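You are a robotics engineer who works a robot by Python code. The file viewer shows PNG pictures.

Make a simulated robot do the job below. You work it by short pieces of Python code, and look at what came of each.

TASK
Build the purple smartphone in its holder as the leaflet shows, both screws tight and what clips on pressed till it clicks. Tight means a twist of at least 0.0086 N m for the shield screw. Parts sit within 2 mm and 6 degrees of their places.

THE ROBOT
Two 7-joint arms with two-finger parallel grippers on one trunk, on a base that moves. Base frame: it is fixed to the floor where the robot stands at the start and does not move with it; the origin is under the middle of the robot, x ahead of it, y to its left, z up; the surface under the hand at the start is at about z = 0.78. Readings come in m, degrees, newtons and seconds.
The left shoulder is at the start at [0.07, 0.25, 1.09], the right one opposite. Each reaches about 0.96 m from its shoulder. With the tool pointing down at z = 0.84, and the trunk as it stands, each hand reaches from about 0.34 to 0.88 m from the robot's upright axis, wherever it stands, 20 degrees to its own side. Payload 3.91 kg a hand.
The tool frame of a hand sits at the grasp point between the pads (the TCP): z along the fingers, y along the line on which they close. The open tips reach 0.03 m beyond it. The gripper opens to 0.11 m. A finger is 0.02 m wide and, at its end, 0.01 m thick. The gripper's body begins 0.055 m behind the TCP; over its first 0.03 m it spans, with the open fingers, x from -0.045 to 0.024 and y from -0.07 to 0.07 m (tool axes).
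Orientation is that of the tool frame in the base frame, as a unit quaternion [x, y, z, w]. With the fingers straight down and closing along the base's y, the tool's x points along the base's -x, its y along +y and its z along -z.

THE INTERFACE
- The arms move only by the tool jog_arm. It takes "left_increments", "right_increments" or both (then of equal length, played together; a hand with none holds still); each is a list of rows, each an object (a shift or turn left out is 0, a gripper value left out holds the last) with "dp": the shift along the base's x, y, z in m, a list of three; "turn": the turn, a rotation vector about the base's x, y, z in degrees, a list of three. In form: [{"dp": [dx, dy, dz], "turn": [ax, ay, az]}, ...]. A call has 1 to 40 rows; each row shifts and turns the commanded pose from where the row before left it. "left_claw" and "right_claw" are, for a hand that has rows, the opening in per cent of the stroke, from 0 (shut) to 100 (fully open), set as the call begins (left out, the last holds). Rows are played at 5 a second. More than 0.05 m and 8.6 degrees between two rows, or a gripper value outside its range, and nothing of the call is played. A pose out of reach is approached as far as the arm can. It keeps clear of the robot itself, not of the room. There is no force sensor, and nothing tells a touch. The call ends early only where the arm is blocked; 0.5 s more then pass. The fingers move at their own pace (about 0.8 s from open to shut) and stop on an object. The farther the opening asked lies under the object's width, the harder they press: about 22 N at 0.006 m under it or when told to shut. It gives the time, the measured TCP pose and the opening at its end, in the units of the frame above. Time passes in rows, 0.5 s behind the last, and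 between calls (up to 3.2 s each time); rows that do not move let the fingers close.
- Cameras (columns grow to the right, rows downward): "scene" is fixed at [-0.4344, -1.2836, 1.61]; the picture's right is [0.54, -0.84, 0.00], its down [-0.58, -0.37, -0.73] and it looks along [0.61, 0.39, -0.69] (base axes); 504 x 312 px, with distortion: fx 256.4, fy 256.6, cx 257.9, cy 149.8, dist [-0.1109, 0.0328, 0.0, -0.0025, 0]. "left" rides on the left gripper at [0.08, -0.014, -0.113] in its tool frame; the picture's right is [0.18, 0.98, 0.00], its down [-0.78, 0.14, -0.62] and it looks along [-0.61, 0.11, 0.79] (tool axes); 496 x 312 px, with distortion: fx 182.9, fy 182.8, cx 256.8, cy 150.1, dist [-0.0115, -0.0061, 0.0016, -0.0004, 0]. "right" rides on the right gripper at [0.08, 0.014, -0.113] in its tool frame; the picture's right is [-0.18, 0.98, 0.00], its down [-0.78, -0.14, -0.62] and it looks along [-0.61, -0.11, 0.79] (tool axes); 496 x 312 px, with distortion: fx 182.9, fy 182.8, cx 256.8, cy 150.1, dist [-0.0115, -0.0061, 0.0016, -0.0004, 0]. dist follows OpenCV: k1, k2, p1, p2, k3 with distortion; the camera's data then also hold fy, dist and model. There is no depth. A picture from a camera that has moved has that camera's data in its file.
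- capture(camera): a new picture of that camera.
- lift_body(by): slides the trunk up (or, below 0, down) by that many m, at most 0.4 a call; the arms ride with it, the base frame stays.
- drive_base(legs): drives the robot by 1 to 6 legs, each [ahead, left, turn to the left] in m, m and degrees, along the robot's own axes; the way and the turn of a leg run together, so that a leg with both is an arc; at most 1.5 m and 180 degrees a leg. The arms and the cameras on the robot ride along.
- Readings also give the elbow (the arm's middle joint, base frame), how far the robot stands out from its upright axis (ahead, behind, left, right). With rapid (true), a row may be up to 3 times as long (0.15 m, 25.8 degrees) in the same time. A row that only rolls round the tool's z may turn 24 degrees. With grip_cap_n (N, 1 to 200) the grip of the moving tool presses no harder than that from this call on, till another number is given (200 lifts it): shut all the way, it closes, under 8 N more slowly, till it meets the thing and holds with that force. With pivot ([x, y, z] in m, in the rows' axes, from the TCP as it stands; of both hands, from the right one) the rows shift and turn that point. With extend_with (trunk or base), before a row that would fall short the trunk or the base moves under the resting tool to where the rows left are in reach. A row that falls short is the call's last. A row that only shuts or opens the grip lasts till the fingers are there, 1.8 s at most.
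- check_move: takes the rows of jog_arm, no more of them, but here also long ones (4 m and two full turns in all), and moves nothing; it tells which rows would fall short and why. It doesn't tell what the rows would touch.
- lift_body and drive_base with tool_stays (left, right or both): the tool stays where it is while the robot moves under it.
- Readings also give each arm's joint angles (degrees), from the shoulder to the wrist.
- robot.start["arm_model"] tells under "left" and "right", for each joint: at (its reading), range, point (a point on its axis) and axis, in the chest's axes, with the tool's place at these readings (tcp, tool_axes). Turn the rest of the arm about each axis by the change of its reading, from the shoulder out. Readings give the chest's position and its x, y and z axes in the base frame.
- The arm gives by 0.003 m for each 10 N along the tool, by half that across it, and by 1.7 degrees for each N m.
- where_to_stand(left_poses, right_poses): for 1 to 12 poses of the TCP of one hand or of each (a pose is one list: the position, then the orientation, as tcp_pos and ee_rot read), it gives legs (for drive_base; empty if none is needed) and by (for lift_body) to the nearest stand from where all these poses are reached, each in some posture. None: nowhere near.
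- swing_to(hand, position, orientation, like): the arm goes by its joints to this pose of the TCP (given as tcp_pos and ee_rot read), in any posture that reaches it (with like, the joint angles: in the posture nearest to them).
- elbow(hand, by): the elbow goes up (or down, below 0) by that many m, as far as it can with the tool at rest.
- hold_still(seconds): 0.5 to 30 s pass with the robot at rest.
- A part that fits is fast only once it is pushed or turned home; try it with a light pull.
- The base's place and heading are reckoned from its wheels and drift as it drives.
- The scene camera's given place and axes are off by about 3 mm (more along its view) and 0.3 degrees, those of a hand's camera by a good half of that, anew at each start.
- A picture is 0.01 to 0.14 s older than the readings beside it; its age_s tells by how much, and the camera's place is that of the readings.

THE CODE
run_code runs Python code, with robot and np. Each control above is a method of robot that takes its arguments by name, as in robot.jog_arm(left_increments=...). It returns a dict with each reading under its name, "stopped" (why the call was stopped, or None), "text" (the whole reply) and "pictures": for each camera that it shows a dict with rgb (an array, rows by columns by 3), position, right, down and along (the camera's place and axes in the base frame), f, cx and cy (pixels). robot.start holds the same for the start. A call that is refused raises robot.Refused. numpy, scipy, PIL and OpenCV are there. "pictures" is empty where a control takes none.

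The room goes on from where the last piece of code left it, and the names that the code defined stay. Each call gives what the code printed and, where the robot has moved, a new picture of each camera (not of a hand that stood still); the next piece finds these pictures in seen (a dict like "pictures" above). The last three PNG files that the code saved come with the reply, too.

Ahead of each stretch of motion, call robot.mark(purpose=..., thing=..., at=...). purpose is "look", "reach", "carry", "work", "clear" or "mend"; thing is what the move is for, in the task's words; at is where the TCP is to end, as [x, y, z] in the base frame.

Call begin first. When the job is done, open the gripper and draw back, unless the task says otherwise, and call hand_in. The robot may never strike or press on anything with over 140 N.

Request:
begin()

```text
The code runs in /workdir/runs/start0.
clock: 0.0
left_tcp_pos: [0.4956, -0.0717, 1.1276]
left_ee_rot: [0.0, 1.0, 0.001, -0.001]
left_finger_gap: 0.1098
left_joint angles: [103.6, 6.5, -71.4, 89.3, -76.1, 109.7, -92.6]
left_elbow: [0.4565, 0.2748, 1.1889]
right_tcp_pos: [0.4359, -0.4656, 1.0994]
right_ee_rot: [0.0, 1.0, 0.0, -0.001]
right_finger_gap: 0.1099
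right_joint angles: [114.6, 80.1, -84.9, 111.7, -74.3, 115.3, -144.8]
right_elbow: [0.1493, -0.6404, 1.128]
trunk travel left (down, up): [-0.525, 0.415]
robot x, y, heading: [-0.0018, 0.004, -0.0]
stands out: [0.546, 0.29, 0.345, 0.715]
chest position: [0.0042, -0.0017, 1.0902]
chest axes: [[1.0, 0.0, -0.0034], [0.0, 1.0, 0.002], [0.0034, -0.002, 1.0]]
at 0 s; pictures: scene, right, left
```

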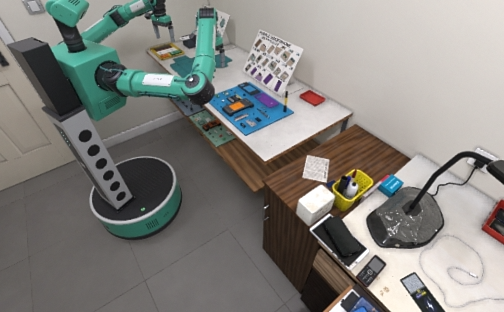

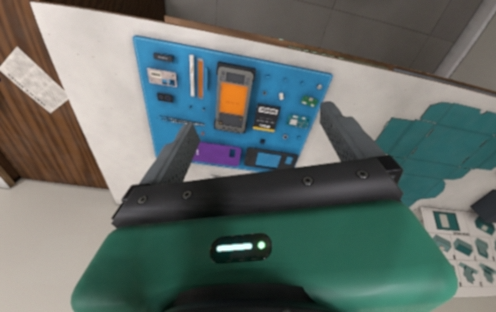

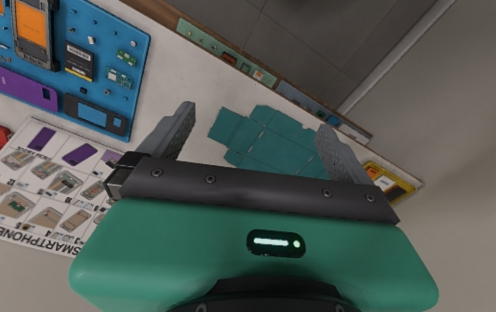

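```python
import numpy as np, cv2, os
from PIL import Image
print(robot.start.keys())
P=robot.start['pictures']
for k,v in P.items():
    print(k,{a:(b if a!='rgb' else b.shape) for a,b in v.items()})
print(robot.start['text'])
print(robot.start['arm_model'])
def up(img,name,box=None,s=4):
    if box is not None:
        x0,y0,x1,y1=box; img=img[y0:y1,x0:x1]
    im=Image.fromarray(np.ascontiguousarray(img)).resize((int(img.shape[1]*s),int(img.shape[0]*s)),Image.LANCZOS); im.save(name)
up(P['scene']['rgb'],'a.png',(180,10,360,160),7)
up(P['right']['rgb'],'b.png',(120,20,350,190),6)
up(P['left']['rgb'],'c.png',(0,0,200,280),5)
print(os.getcwd(),os.listdir('.'))
```

```text
dict_keys(['stopped', 'text', 'clock', 'left_tcp_pos', 'left_ee_rot', 'left_finger_gap', 'left_joint angles', 'left_elbow', 'right_tcp_pos', 'right_ee_rot', 'right_finger_gap', 'right_joint angles', 'right_elbow', 'trunk travel left (down, up)', 'robot x, y, heading', 'stands out', 'chest position', 'chest axes', 'pictures', 'arm_model'])
scene {'position': array([-0.4344, -1.2836,  1.61  ]), 'right': array([ 0.5408, -0.8412,  0.    ]), 'down': array([-0.5788, -0.3721, -0.7256]), 'along': array([ 0.6104,  0.3924, -0.6881]), 'f': 256.4, 'cx': 257.9, 'cy': 149.8, 'fy': 256.6, 'dist': array([-0.1109,  0.0328,  0.    , -0.0025,  0.    ]), 'model': 'radial', 'age_s': 0.035, 'rgb': (312, 504, 3)}
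right {'position': array([ 0.3553, -0.4517,  1.2119]), 'right': array([0.1776, 0.9841, 0.    ]), 'down': array([ 0.7771, -0.1402,  0.6137]), 'along': array([ 0.6039, -0.109 , -0.7895]), 'f': 182.9, 'cx': 256.8, 'cy': 150.1, 'fy': 182.8, 'dist': array([-0.0115, -0.0061,  0.0016, -0.0004,  0.    ]), 'model': 'radial', 'age_s': 0.017, 'rgb': (312, 496, 3)}
left {'position': array([ 0.4166, -0.0858,  1.2405]), 'right': array([-0.1794,  0.9838,  0.0011]), 'down': array([0.7765, 0.141 , 0.6141]), 'along': array([ 0.604 ,  0.111 , -0.7892]), 'f': 182.9, 'cx': 256.8, 'cy': 150.1, 'fy': 182.8, 'dist': array([-0.0115, -0.0061,  0.0016, -0.0004,  0.    ]), 'model': 'radial', 'age_s': 0.049, 'rgb': (312, 496, 3)}
clock: 0.0
left_tcp_pos: [0.4956, -0.0717, 1.1276]
left_ee_rot: [0.0, 1.0, 0.001, -0.001]
left_finger_gap: 0.1098
left_joint angles: [103.6, 6.5, -71.4, 89.3, -76.1, 109.7, -92.6]
left_elbow: [0.4565, 0.2748, 1.1889]
right_tcp_pos: [0.4359, -0.4656, 1.0994]
right_ee_rot: [0.0, 1.0, 0.0, -0.001]
right_finger_gap: 0.1099
right_joint angles: [114.6, 80.1, -84.9, 111.7, -74.3, 115.3, -144.8]
right_elbow: [0.1493, -0.6404, 1.128]
trunk travel left (down, up): [-0.525, 0.415]
robot x, y, heading: [-0.0018, 0.004, -0.0]
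stands out: [0.546, 0.29, 0.345, 0.715]
chest position: [0.0042, -0.0017, 1.0902]
chest axes: [[1.0, 0.0, -0.0034], [0.0, 1.0, 0.002], [0.0034, -0.002, 1.0]]
{'left': {'at': [103.57, 6.54, -71.44, 89.31, -76.06, 109.66, -92.61], 'range': [[-66.0, 170.0], [-23.0, 147.0], [-147.0, 147.0], [2.0, 144.0], [-164.0, 164.0], [-115.0, 115.0], [-172.0, 172.0]], 'point': [[0.0663, 0.1765, 0.0002], [0.0663, 0.2521, 0.0001], [0.1821, 0.2659, 0.0284], [0.4529, 0.279, 0.1013], [0.477, 0.1703, 0.1461], [0.4873, -0.0661, 0.2315], [0.4876, -0.0663, 0.1765]], 'axis': [[0.0, -1.0, 0.002], [-0.238, 0.0019, 0.9713], [-0.965, -0.1143, -0.2362], [0.2608, -0.3179, -0.9115], [-0.0408, 0.9397, -0.3395], [0.999, 0.0454, 0.0056], [-0.0058, 0.0029, 1.0]], 'slides': [False, False, False, False, False, False, False], 'tcp': [0.4884, -0.0667, 0.0415], 'tool_axes': [[-1.0, 0.0001, -0.0058], [0.0001, 1.0, -0.0029], [0.0058, -0.0029, -1.0]]}, 'right': {'at': [114.61, 80.14, -84.87, 111.68, -74.27, 115.34, -144.76], 'range': [[-66.0, 170.0], [-23.0, 147.0], [-147.0, 147.0], [2.0, 144.0], [-164.0, 164.0], [-115.0, 115.0], [-172.0, 172.0]], 'point': [[0.0663, -0.1723, 0.0009], [0.0663, -0.2479, 0.001], [0.085, -0.3661, 0.0099], [0.1456, -0.6385, 0.0404], [0.2418, -0.5935, 0.0964], [0.4269, -0.4619, 0.2047], [0.4272, -0.462, 0.1497]], 'axis': [[0.0, -1.0, 0.002], [0.4196, -0.0018, -0.9077], [0.1555, -0.9851, 0.0738], [-0.4979, -0.0136, 0.8671], [0.7354, 0.5234, 0.4305], [-0.5774, 0.8164, -0.0061], [0.0058, -0.0034, -1.0]], 'slides': [False, False, False, False, False, False, False], 'tcp': [0.428, -0.4625, 0.0147], 'tool_axes': [[-1.0, -0.0005, -0.0058], [-0.0005, 1.0, -0.0034], [0.0058, -0.0034, -1.0]]}}
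/workdir/runs/start0 ['now.json', '.link', '.new', 'a.png', '.mark', 'c.png', '.shown', 'printed.txt', 'pics', 'b.png']
at 0 s; pictures: a.png, b.png, c.png
```

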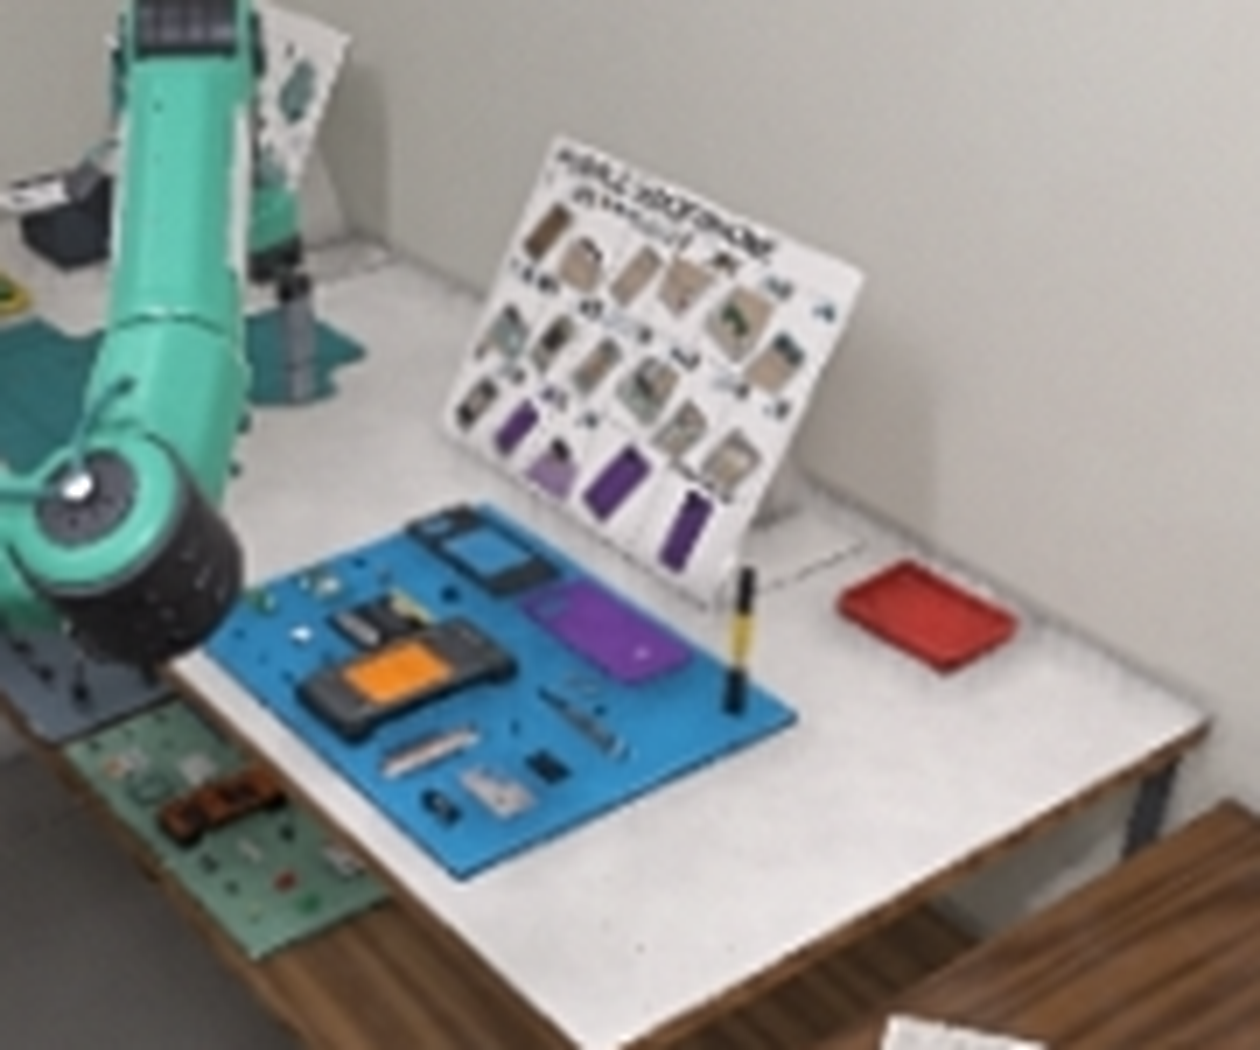

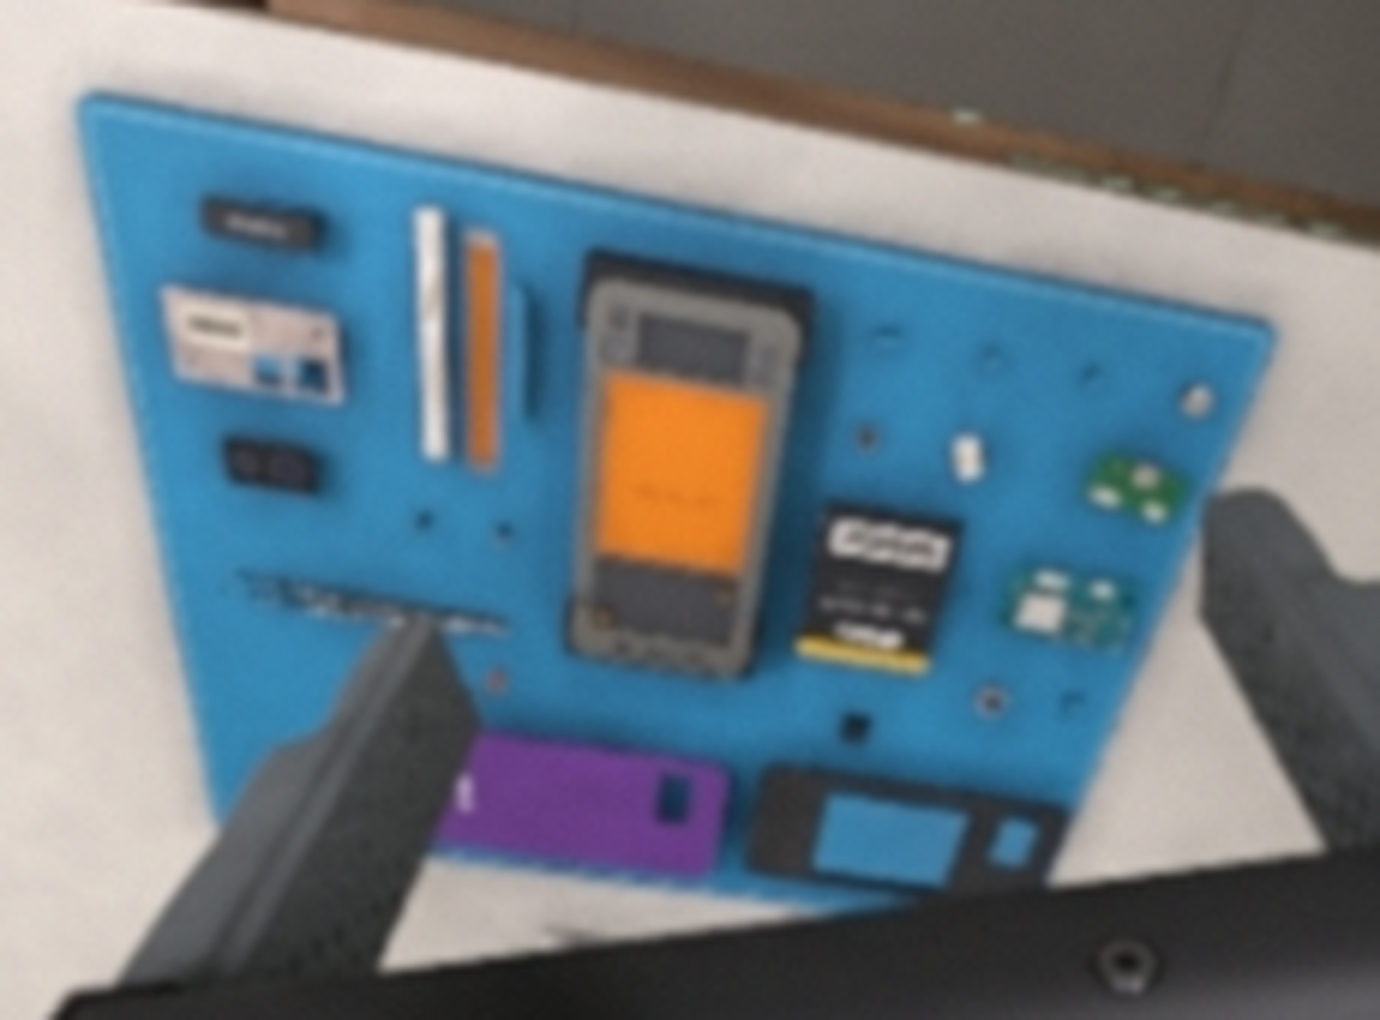

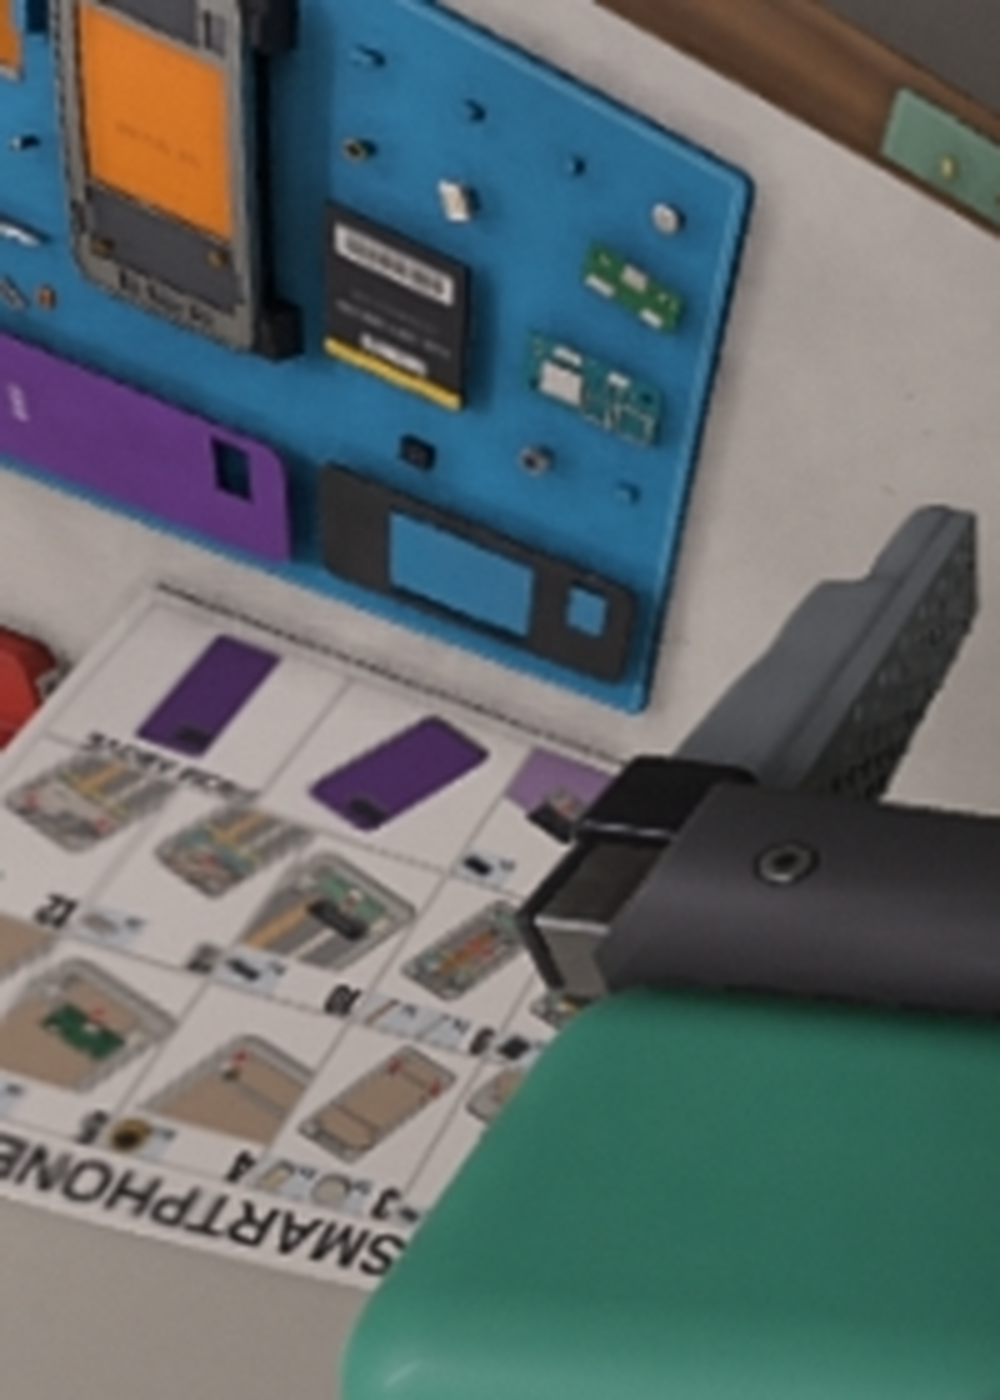

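```python
from scipy.spatial.transform import Rotation as Rot
def cam_mats(c):
    K=np.array([[c['f'],0,c['cx']],[0,c.get('fy',c['f']),c['cy']],[0,0,1.]])
    R=np.array([c['right'],c['down'],c['along']],float)
    u,s,vt=np.linalg.svd(R); R=u@vt
    return K,np.array(c['dist'],float),R,np.array(c['position'],float)
def proj(c,pts):
    K,d,R,p=cam_mats(c)
    pts=np.asarray(pts,float); sh=pts.shape[:-1]
    q=(pts.reshape(-1,3)-p)@R.T
    x=q[:,0]/q[:,2]; y=q[:,1]/q[:,2]; r2=x*x+y*y
    rad=1+d[0]*r2+d[1]*r2*r2+d[4]*r2**3
    xd=x*rad+2*d[2]*x*y+d[3]*(r2+2*x*x); yd=y*rad+d[2]*(r2+2*y*y)+2*d[3]*x*y
    o=np.stack([K[0,0]*xd+K[0,2],K[1,1]*yd+K[1,2]],-1)
    o[(q[:,2]<=0)|(r2>4)]=-1e4
    return o.reshape(sh+(2,))
def ray(c,uv):
    K,d,R,p=cam_mats(c)
    n=cv2.undistortPointsIter(np.array(uv,float).reshape(-1,1,2),K,d,None,None,(3,50,1e-10)).reshape(-1,2)
    v=np.c_[n,np.ones(len(n))]@R
    return p,v/np.linalg.norm(v,axis=1,keepdims=True)
def onz(c,uv,z):
    p,v=ray(c,uv); t=(z-p[2])/v[:,2]; o=p+v*t[:,None]
    return o[0] if np.ndim(uv)==1 else o
def tri(obs):
    A=np.zeros((3,3)); b=np.zeros(3)
    for c,uv in obs:
        p,v=ray(c,uv); v=v[0]; M=np.eye(3)-np.outer(v,v); A+=M; b+=M@p
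    X=np.linalg.solve(A,b)
    return X,[np.round(proj(c,X)-np.array(uv),2) for c,uv in obs]
def plane_img(c,O,U,V,w,h,res,img=None):
    jj,ii=np.meshgrid(np.arange(w),np.arange(h))
    pts=np.array(O)+jj[...,None]*res*np.array(U)+ii[...,None]*res*np.array(V)
    uv=proj(c,pts).astype(np.float32)
    return cv2.remap(c['rgb'] if img is None else img,uv[...,0],uv[...,1],cv2.INTER_CUBIC)
def ortho(c,x0,x1,y0,y1,z,res=0.0005,grid=0.05,name=None):
    # up=+x, left=+y
    w=int(round((y1-y0)/res)); h=int(round((x1-x0)/res))
    im=plane_img(c,[x1,y1,z],[0,-1,0],[-1,0,0],w,h,res).copy()
    if grid:
        for x in np.arange(np.ceil(x0/grid)*grid,x1+1e-9,grid):
            r=int(round((x1-x)/res)); cv2.line(im,(0,r),(12,r),(255,0,0),1); cv2.putText(im,'%.3f'%x,(14,r+4),0,0.4,(255,0,0),1)
            for y in np.arange(np.ceil(y0/grid)*grid,y1+1e-9,grid):
                q=int(round((y1-y)/res)); cv2.drawMarker(im,(q,r),(255,0,0),cv2.MARKER_CROSS,5,1)
        for y in np.arange(np.ceil(y0/grid)*grid,y1+1e-9,grid):
            q=int(round((y1-y)/res)); cv2.line(im,(q,0),(q,12),(255,0,0),1); cv2.putText(im,'%.3f'%y,(q-22,24),0,0.4,(255,0,0),1)
    if name: Image.fromarray(im).save(name)
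    return im
P0=P
# mat corners
print(tri([(P['right'],(120+1275/6,20+328/6)),(P['left'],(752/5,178/5))]))
print(tri([(P['right'],(120+1195/6,20+400/6)),(P['left'],(665/5,215/5))]))
print(tri([(P['right'],(120+990/6,20+700/6)),(P['left'],(535/5,458/5))]))
print(tri([(P['right'],(120+80/6,20+100/6)),(P['scene'],(180+462/7,10+876/7))]))
ortho(P['right'],0.3,0.9,-0.8,-0.1,0.785,name='a.png');ortho(P['left'],0.3,0.9,-0.8,-0.1,0.785,name='b.png');ortho(P['scene'],0.3,0.9,-0.8,-0.1,0.785,name='c.png');
```

```text
(array([ 0.50109339, -0.30341019,  0.78093458]), [array([ 0.04, -0.25]), array([-0.04,  0.26])])
(array([ 0.51887056, -0.33635084,  0.794171  ]), [array([ 0.01, -0.11]), array([-0.02,  0.11])])
(array([ 0.6425952 , -0.42501401,  0.79367506]), [array([ 0.01, -0.11]), array([-0.04,  0.12])])
(array([ 0.35322169, -0.70520346,  0.78458277]), [array([-0.2 ,  0.79]), array([-0.28,  0.15])])
at 0 s; pictures: a.png, b.png, c.png
```

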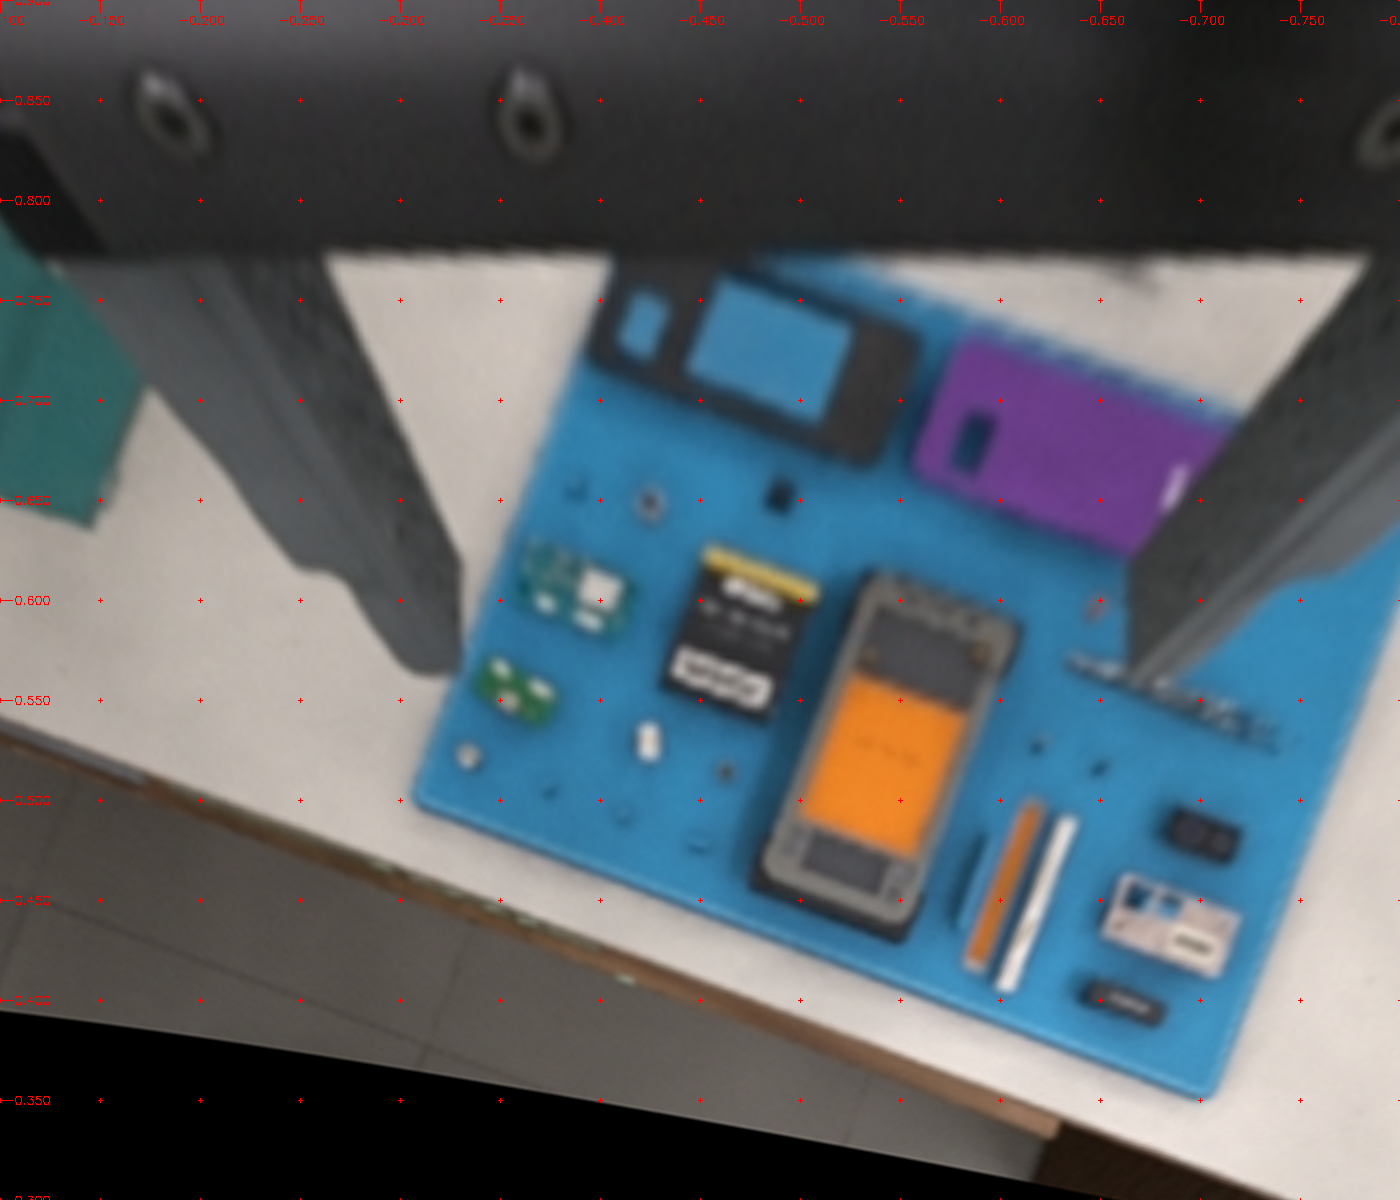

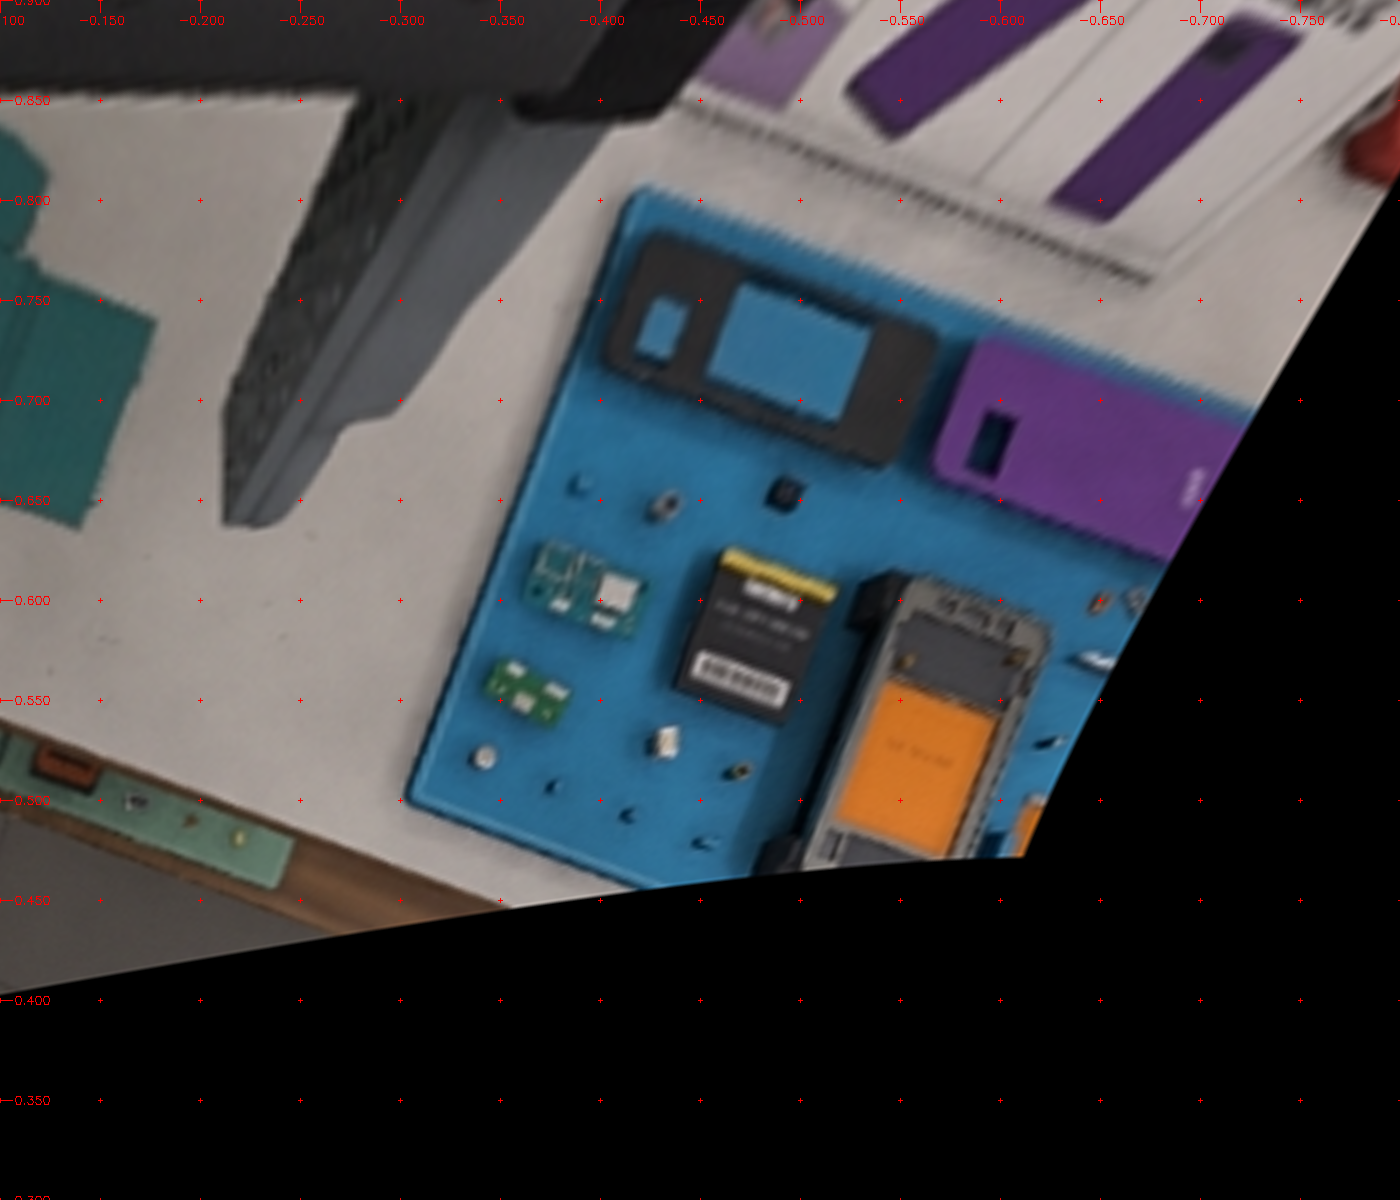

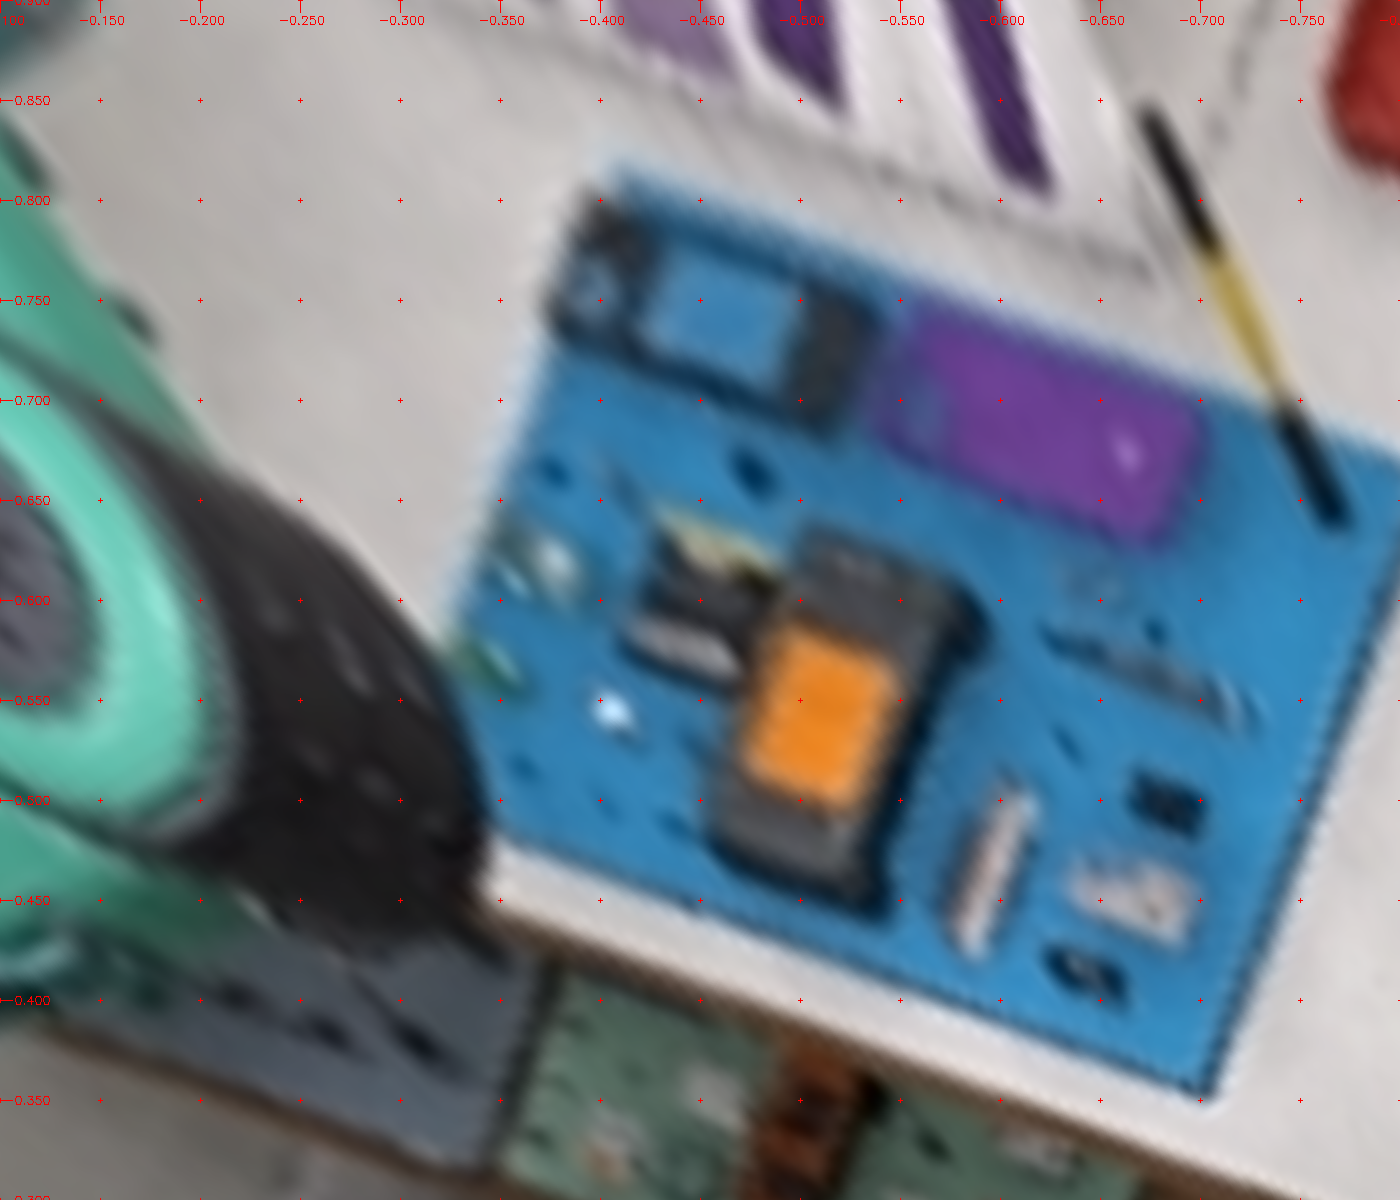

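```python
S=P['scene']
up(S['rgb'],'a.png',(60,0,440,312),3.5)
for n,uv,z in [('cab foot',(263,246),0),('cab foot2',(303,292),0),('table corner',(266,161),0.78),('table far corner',(353,112.5),0.78),('base front',(181,210),0.03),('base side',(135,238),0.03),('base back',(92,215),0.03)]:
    print(n,onz(S,uv,z))
# leaflet corners
print(onz(S,(180+712/7,10+607/7),0.78),onz(S,(180+432/7,10+447/7),0.78))
for cam in ['left','right','scene']:
    a=robot.capture(camera=cam); 
    print(a.keys() if isinstance(a,dict) else type(a))
    b=a['pictures'][cam]
    print(cam,np.std(b['rgb'].astype(float)-P[cam]['rgb']),a.get('clock'))
print(os.listdir('pics'))
```

```text
cab foot [ 0.23515826 -0.89399423  0.        ]
cab foot2 [ 0.11394801 -1.24892281  0.        ]
table corner [ 0.26000748 -0.88052177  0.78      ]
table far corner [ 0.85366826 -1.09909441  0.78      ]
base front [ 0.13145572 -0.25671927  0.03      ]
base side [-0.20651719 -0.15390515  0.03      ]
base back [-0.27283134  0.26288238  0.03      ]
[ 0.77335127 -0.67911165  0.78      ] [ 0.8848897  -0.30246713  0.78      ]
dict_keys(['stopped', 'text', 'taken', 'pictures'])
left 1.6389555496783892 None
dict_keys(['stopped', 'text', 'taken', 'pictures'])
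right 2.087783053638609 None
dict_keys(['stopped', 'text', 'taken', 'pictures'])
scene 1.1754117762166465 None
['001_scene.png', '001_right.png', '002_left.png', '000_scene.png', '000_left.json', '003_right.png', '001_right.json', '000_left.png', '000_scene.json', '000_right.png', '001_left.png', '002_left.json', '001_left.json', '004_scene.json', '004_scene.png', '003_right.json', '001_scene.json', '000_right.json']
at 0 s; pictures: a.png
```

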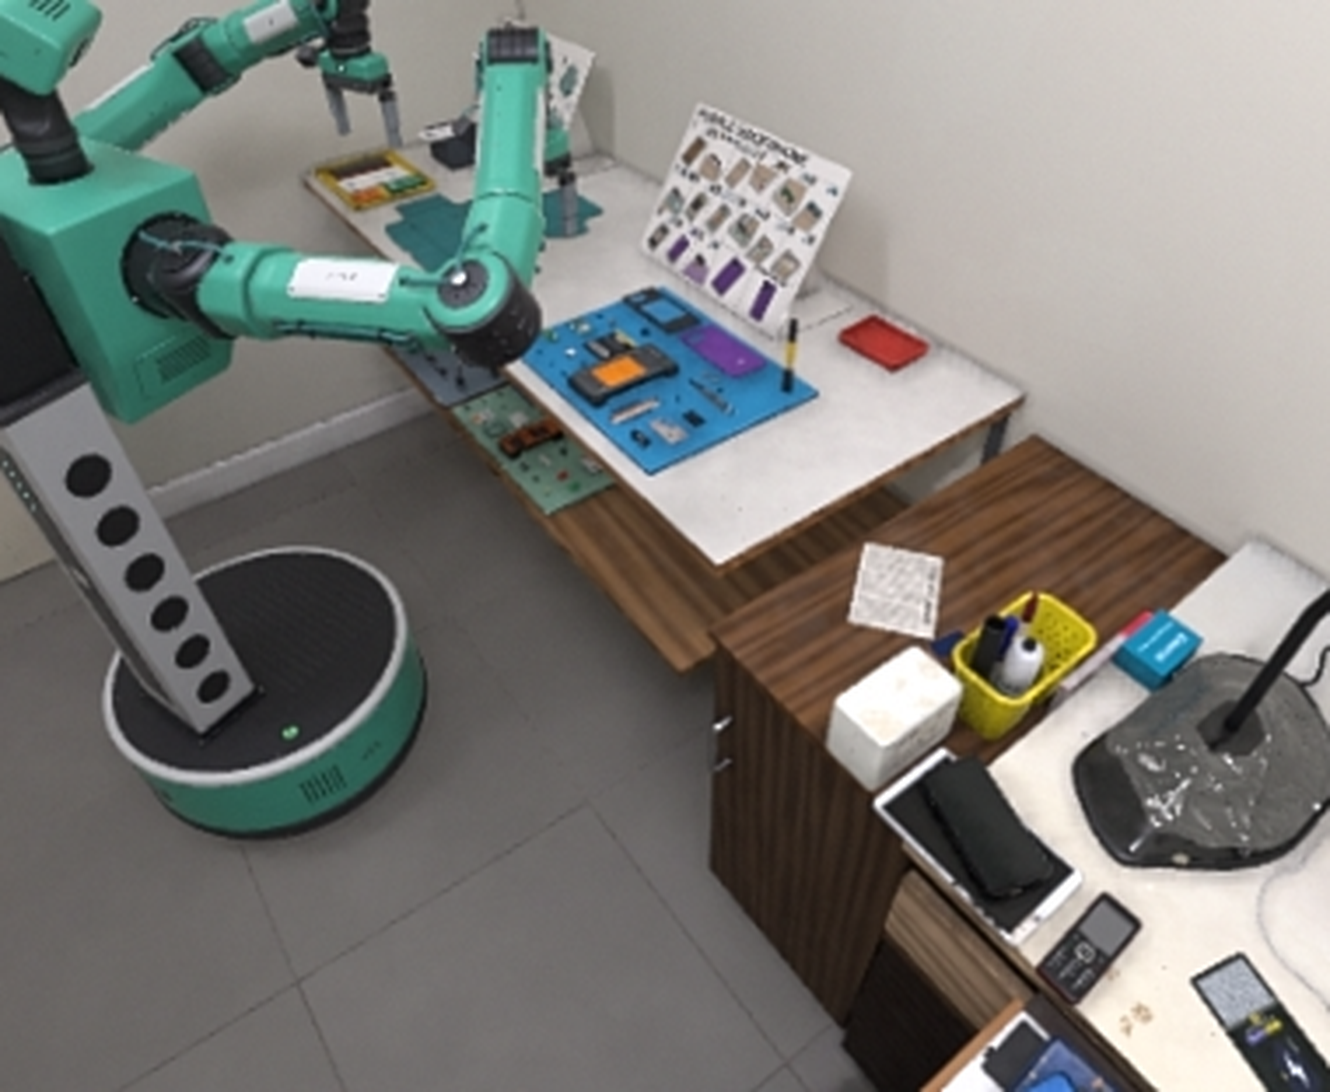

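```python
from scipy.optimize import least_squares
AM=robot.start['arm_model']
def fk(hand,q,full=False):
    m=AM[hand]; R=np.eye(3); t=np.zeros(3); pts=[]
    for i in range(7):
        ax=np.array(m['axis'][i]); ax/=np.linalg.norm(ax); p=np.array(m['point'][i])
        pts.append(R@p+t)
        Ri=Rot.from_rotvec(ax*np.radians(q[i]-m['at'][i])).as_matrix()
        t=t+R@(p-Ri@p); R=R@Ri
    pos=R@np.array(m['tcp'])+t; RT=R@np.array(m['tool_axes']).T
    return (pos,RT,np.array(pts)) if full else (pos,RT)
def ik(hand,pos,R,q0,w=0.002):
    rg=np.array(AM[hand]['range']); q0=np.clip(q0,rg[:,0]+1,rg[:,1]-1)
    def f(q):
        p,RT=fk(hand,q)
        return np.r_[(p-pos)*100,Rot.from_matrix(RT@R.T).as_rotvec()*20,(q-q0)*w]
    r=least_squares(f,q0,bounds=(rg[:,0],rg[:,1]))
    return r.x,np.linalg.norm(r.fun[:3])*10,np.degrees(np.linalg.norm(r.fun[3:6])/20)
RD=np.diag([-1.,1,-1])
def Rz(a): return Rot.from_euler('z',a,degrees=True).as_matrix()
def Ry(a): return Rot.from_euler('y',a,degrees=True).as_matrix()
def Rx(a): return Rot.from_euler('x',a,degrees=True).as_matrix()
ql=np.array(robot.start['left_joint angles'])
for ph in [(0.52,0.10),(0.50,0.15)]:
  print(ph)
  for du,dv,z in [(0,0,0.84),(-0.08,0.2,0.82),(-0.08,-0.17,0.82),(0.17,0.12,0.82),(0.18,-0.18,0.90)]:
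    out=[]
    for yaw in [-180,-90,0,90,180]:
        q0=ql.copy(); q0[6]=np.clip(q0[6]+yaw,-170,170)
        q,e,a=ik('left',np.array([ph[0]+du,ph[1]+dv,z-1.09]),Rz(yaw)@RD,q0)
        out.append((yaw,np.round(q).astype(int).tolist(),round(e,1),round(a,1)))
    print(du,dv,z); [print('   ',o) for o in out]
TH=-20.
RT_=Rz(TH)
def T2B(p): return np.asarray(p,float)@RT_.T
def B2T(p): return np.asarray(p,float)@RT_
# leaflet
for uv in [(180+558/7,10+135/7),(180+865/7,10+272/7)]:
    p,v=ray(S,uv); p=B2T(p); v=B2T(v[0])
    for vv in [0.02,-0.374]:
        print(vv,p+v*(vv-p[1])/v[1])
print(B2T(onz(S,(180+712/7,10+607/7),0.78)),B2T(onz(S,(180+432/7,10+447/7),0.78)))
```

```text
(0.52, 0.1)
0 0 0.84
    (-180, [137, -8, -147, 133, -146, 27, -172], np.float64(120.7), np.float64(33.8))
    (-90, [120, 17, -137, 117, -90, 46, -172], np.float64(18.1), np.float64(12.6))
    (0, [80, 33, -88, 109, -99, 90, -105], np.float64(0.0), np.float64(0.0))
    (90, [80, 33, -88, 109, -99, 90, -15], np.float64(0.0), np.float64(0.0))
    (180, [80, 33, -88, 109, -99, 90, 75], np.float64(0.0), np.float64(0.0))
-0.08 0.2 0.82
    (-180, [120, 3, -147, 144, -130, 67, -172], np.float64(157.6), np.float64(52.0))
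    (-90, [121, 46, -147, 134, -112, 57, -172], np.float64(31.9), np.float64(16.3))
    (0, [78, 66, -90, 126, -101, 84, -120], np.float64(0.0), np.float64(0.0))
    (90, [78, 66, -90, 126, -101, 84, -30], np.float64(0.0), np.float64(0.0))
    (180, [78, 66, -90, 126, -101, 84, 60], np.float64(0.0), np.float64(0.0))
-0.08 -0.17 0.82
    (-180, [140, -23, -147, 114, -164, -13, -157], np.float64(34.0), np.float64(12.5))
    (-90, [94, 7, -107, 106, -90, 73, -172], np.float64(0.8), np.float64(0.5))
    (0, [79, 10, -92, 105, -101, 90, -84], np.float64(0.0), np.float64(0.0))
    (90, [79, 10, -92, 105, -101, 90, 6], np.float64(0.0), np.float64(0.0))
    (180, [79, 10, -92, 105, -101, 90, 96], np.float64(0.0), np.float64(0.0))
0.17 0.12 0.82
    (-180, [98, 21, -147, 53, -164, -65, -172], np.float64(63.0), np.float64(59.0))
    (-90, [115, 23, -147, 100, -106, 37, -172], np.float64(37.7), np.float64(29.1))
    (0, [81, 34, -88, 77, -97, 86, -137], np.float64(0.0), np.float64(0.0))
    (90, [81, 34, -88, 77, -97, 86, -47], np.float64(0.0), np.float64(0.0))
    (180, [81, 34, -88, 77, -97, 86, 43], np.float64(0.0), np.float64(0.0))
0.18 -0.18 0.9
    (-180, [118, -3, -147, 74, -164, -33, -172], np.float64(33.6), np.float64(39.4))
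    (-90, [106, 2, -116, 79, -90, 61, -172], np.float64(41.8), np.float64(28.3))
    (0, [89, -4, -87, 50, -93, 91, -126], np.float64(0.0), np.float64(0.0))
    (90, [89, -4, -87, 50, -93, 91, -36], np.float64(0.0), np.float64(0.0))
    (180, [89, -4, -87, 50, -93, 91, 54], np.float64(0.0), np.float64(0.0))
(0.5, 0.15)
0 0 0.84
    (-180, [152, -23, -147, 140, -139, 22, -172], np.float64(150.2), np.float64(28.0))
    (-90, [126, 18, -147, 123, -92, 38, -172], np.float64(18.0), np.float64(12.2))
    (0, [79, 41, -87, 115, -99, 90, -106], np.float64(0.0), np.float64(0.0))
    (90, [79, 41, -87, 115, -99, 90, -16], np.float64(0.0), np.float64(0.0))
    (180, [79, 41, -87, 115, -99, 90, 74], np.float64(0.0), np.float64(0.0))
-0.08 0.2 0.82
    (-180, [112, 9, -147, 144, -128, 79, -172], np.float64(163.5), np.float64(59.5))
    (-90, [120, 54, -147, 137, -116, 65, -172], np.float64(43.7), np.float64(20.3))
    (0, [78, 75, -91, 128, -100, 82, -126], np.float64(0.0), np.float64(0.0))
    (90, [78, 75, -91, 128, -100, 82, -36], np.float64(0.0), np.float64(0.0))
    (180, [78, 75, -91, 128, -100, 82, 54], np.float64(0.0), np.float64(0.0))
-0.08 -0.17 0.82
    (-180, [144, -23, -147, 122, -164, -9, -156], np.float64(43.9), np.float64(9.6))
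    (-90, [83, 17, -96, 114, -99, 86, -172], np.float64(0.0), np.float64(0.0))
    (0, [78, 17, -91, 114, -102, 91, -83], np.float64(0.0), np.float64(0.0))
    (90, [78, 17, -91, 114, -102, 90, 7], np.float64(0.0), np.float64(0.0))
    (180, [78, 17, -91, 114, -102, 90, 97], np.float64(0.0), np.float64(0.0))
0.17 0.12 0.82
    (-180, [78, 12, -147, 2, -164, -107, -172], np.float64(78.6), np.float64(57.8))
    (-90, [116, 30, -147, 104, -111, 40, -172], np.float64(39.4), np.float64(29.8))
    (0, [80, 41, -87, 82, -97, 86, -139], np.float64(0.0), np.float64(0.0))
    (90, [80, 41, -87, 82, -97, 86, -49], np.float64(0.0), np.float64(0.0))
    (180, [80, 41, -87, 82, -97, 86, 41], np.float64(0.0), np.float64(0.0))
0.18 -0.18 0.9
    (-180, [120, 2, -147, 82, -164, -30, -172], np.float64(39.8), np.float64(40.4))
    (-90, [108, 7, -119, 87, -90, 61, -172], np.float64(38.2), np.float64(26.7))
    (0, [88, 6, -87, 64, -93, 92, -122], np.float64(0.0), np.float64(0.0))
    (90, [88, 6, -87, 64, -93, 92, -32], np.float64(0.0), np.float64(0.0))
    (180, [88, 6, -87, 64, -93, 92, 58], np.float64(0.0), np.float64(0.0))
0.02 [1.09293704 0.02       1.05281132]
-0.374 [ 0.78853821 -0.374       1.21249873]
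0.02 [1.53553978 0.02       0.81680249]
-0.374 [ 1.10429328 -0.374       1.04412882]
[ 0.95898234 -0.37365449  0.78      ] [0.93497417 0.01842397 0.78      ]
at 0 s; pictures: none, as the robot has not moved
```

```python
tgt=T2B([0.177,-0.454,0])
d=tgt[:2]-np.array([-0.0018,0.004])
leg=(Rz(10)[:2,:2]@d)/0.995
print(tgt,leg)
robot.mark(purpose="reach",thing="the smartphone holder on the mat",at=T2B([0.67,-0.526,1.128]).tolist())
r=robot.drive_base(legs=[[float(leg[0]),float(leg[1]),-20.0]])
print(r['text'])
```

```text
[ 0.01104845 -0.48715802  0.        ] [ 0.09843412 -0.48388453]
clock: 3.3
left_tcp_pos: [0.4574, -0.7329, 1.1268]
left_ee_rot: [0.172, 0.985, 0.002, -0.001]
left_finger_gap: 0.1098
left_joint angles: [103.6, 6.4, -71.5, 89.2, -76.0, 109.7, -92.6]
left_elbow: [0.54, -0.392, 1.1897]
right_tcp_pos: [0.2655, -1.0856, 1.0989]
right_ee_rot: [0.172, 0.985, 0.001, -0.001]
right_finger_gap: 0.1099
right_joint angles: [114.6, 80.2, -84.8, 111.6, -74.2, 115.4, -144.8]
right_elbow: [-0.0612, -1.1512, 1.128]
trunk travel left (down, up): [-0.525, 0.415]
robot x, y, heading: [0.0161, -0.4978, -19.6]
stands out: [0.546, 0.29, 0.343, 0.716]
chest position: [0.017, -0.5023, 1.0897]
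chest axes: [[0.9406, -0.3394, -0.0035], [0.3394, 0.9406, 0.0026], [0.0024, -0.0036, 1.0]]
at 3 s; pictures: scene, right, left
```

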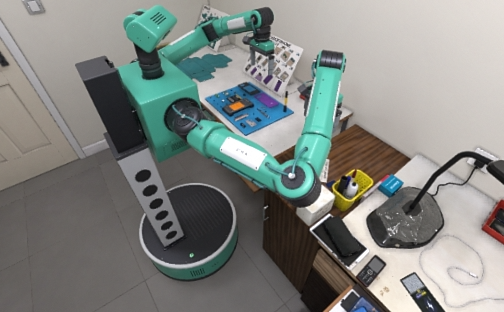

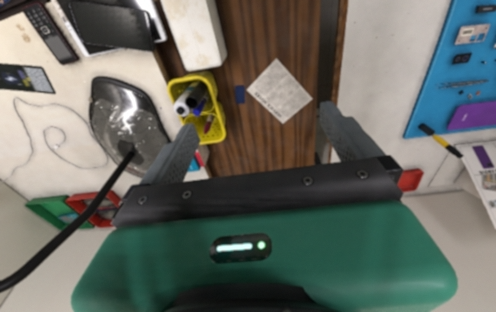

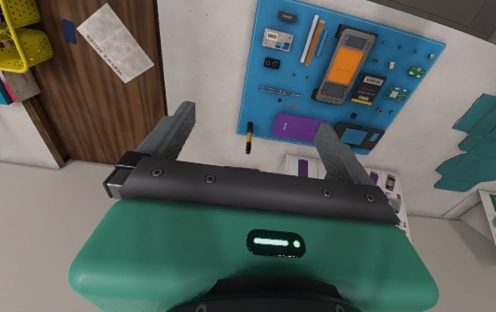

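```python
import pickle, time
from scipy.spatial.transform import Slerp
print({k:r[k] for k in ['left_tcp_pos','left_ee_rot','left_finger_gap']})
LAST=r
VIEWS={}
def camT(c):
    c=dict(c)
    for k in ['position','right','down','along']: c[k]=B2T(c[k])
    return c
def pose(hand='left',r=None):
    r=r or LAST
    return B2T(r[hand+'_tcp_pos']), RT_.T@Rot.from_quat(r[hand+'_ee_rot']).as_matrix()
def snap(name,cam='left',n=6):
    ims=[];c=None
    for i in range(n):
        c=robot.capture(camera=cam)['pictures'][cam]; ims.append(c['rgb'].astype(np.float32))
    c=camT(c); c['f32']=np.mean(ims,0); c['rgb']=np.clip(c['f32']+.5,0,255).astype(np.uint8); c['cam']=cam
    if cam!='scene':
        c['tcp'],c['Rt']=pose(cam); c['gap']=LAST[cam+'_finger_gap']; c['q']=np.array(LAST[cam+'_joint angles'])
    VIEWS[name]=c
    return c
c=snap('L0'); snap('R0','right'); snap('S0','scene')
print(c['position'],c['tcp'],c['Rt'])
ortho(c,0.55,0.95,-0.6,-0.08,0.795,res=0.0004,name='a.png');
```

```text
{'left_tcp_pos': [0.4574, -0.7329, 1.1268], 'left_ee_rot': [0.172, 0.985, 0.002, -0.001], 'left_finger_gap': 0.1098}
[ 0.60228745 -0.54869597  1.242     ] [ 0.68048197 -0.53226071  1.1268    ] [[-0.99999096 -0.00330855 -0.0026704 ]
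 [-0.00331812  0.99998806  0.00358784]
 [ 0.00265849  0.00359667 -0.99999   ]]
at 3 s; pictures: a.png
```

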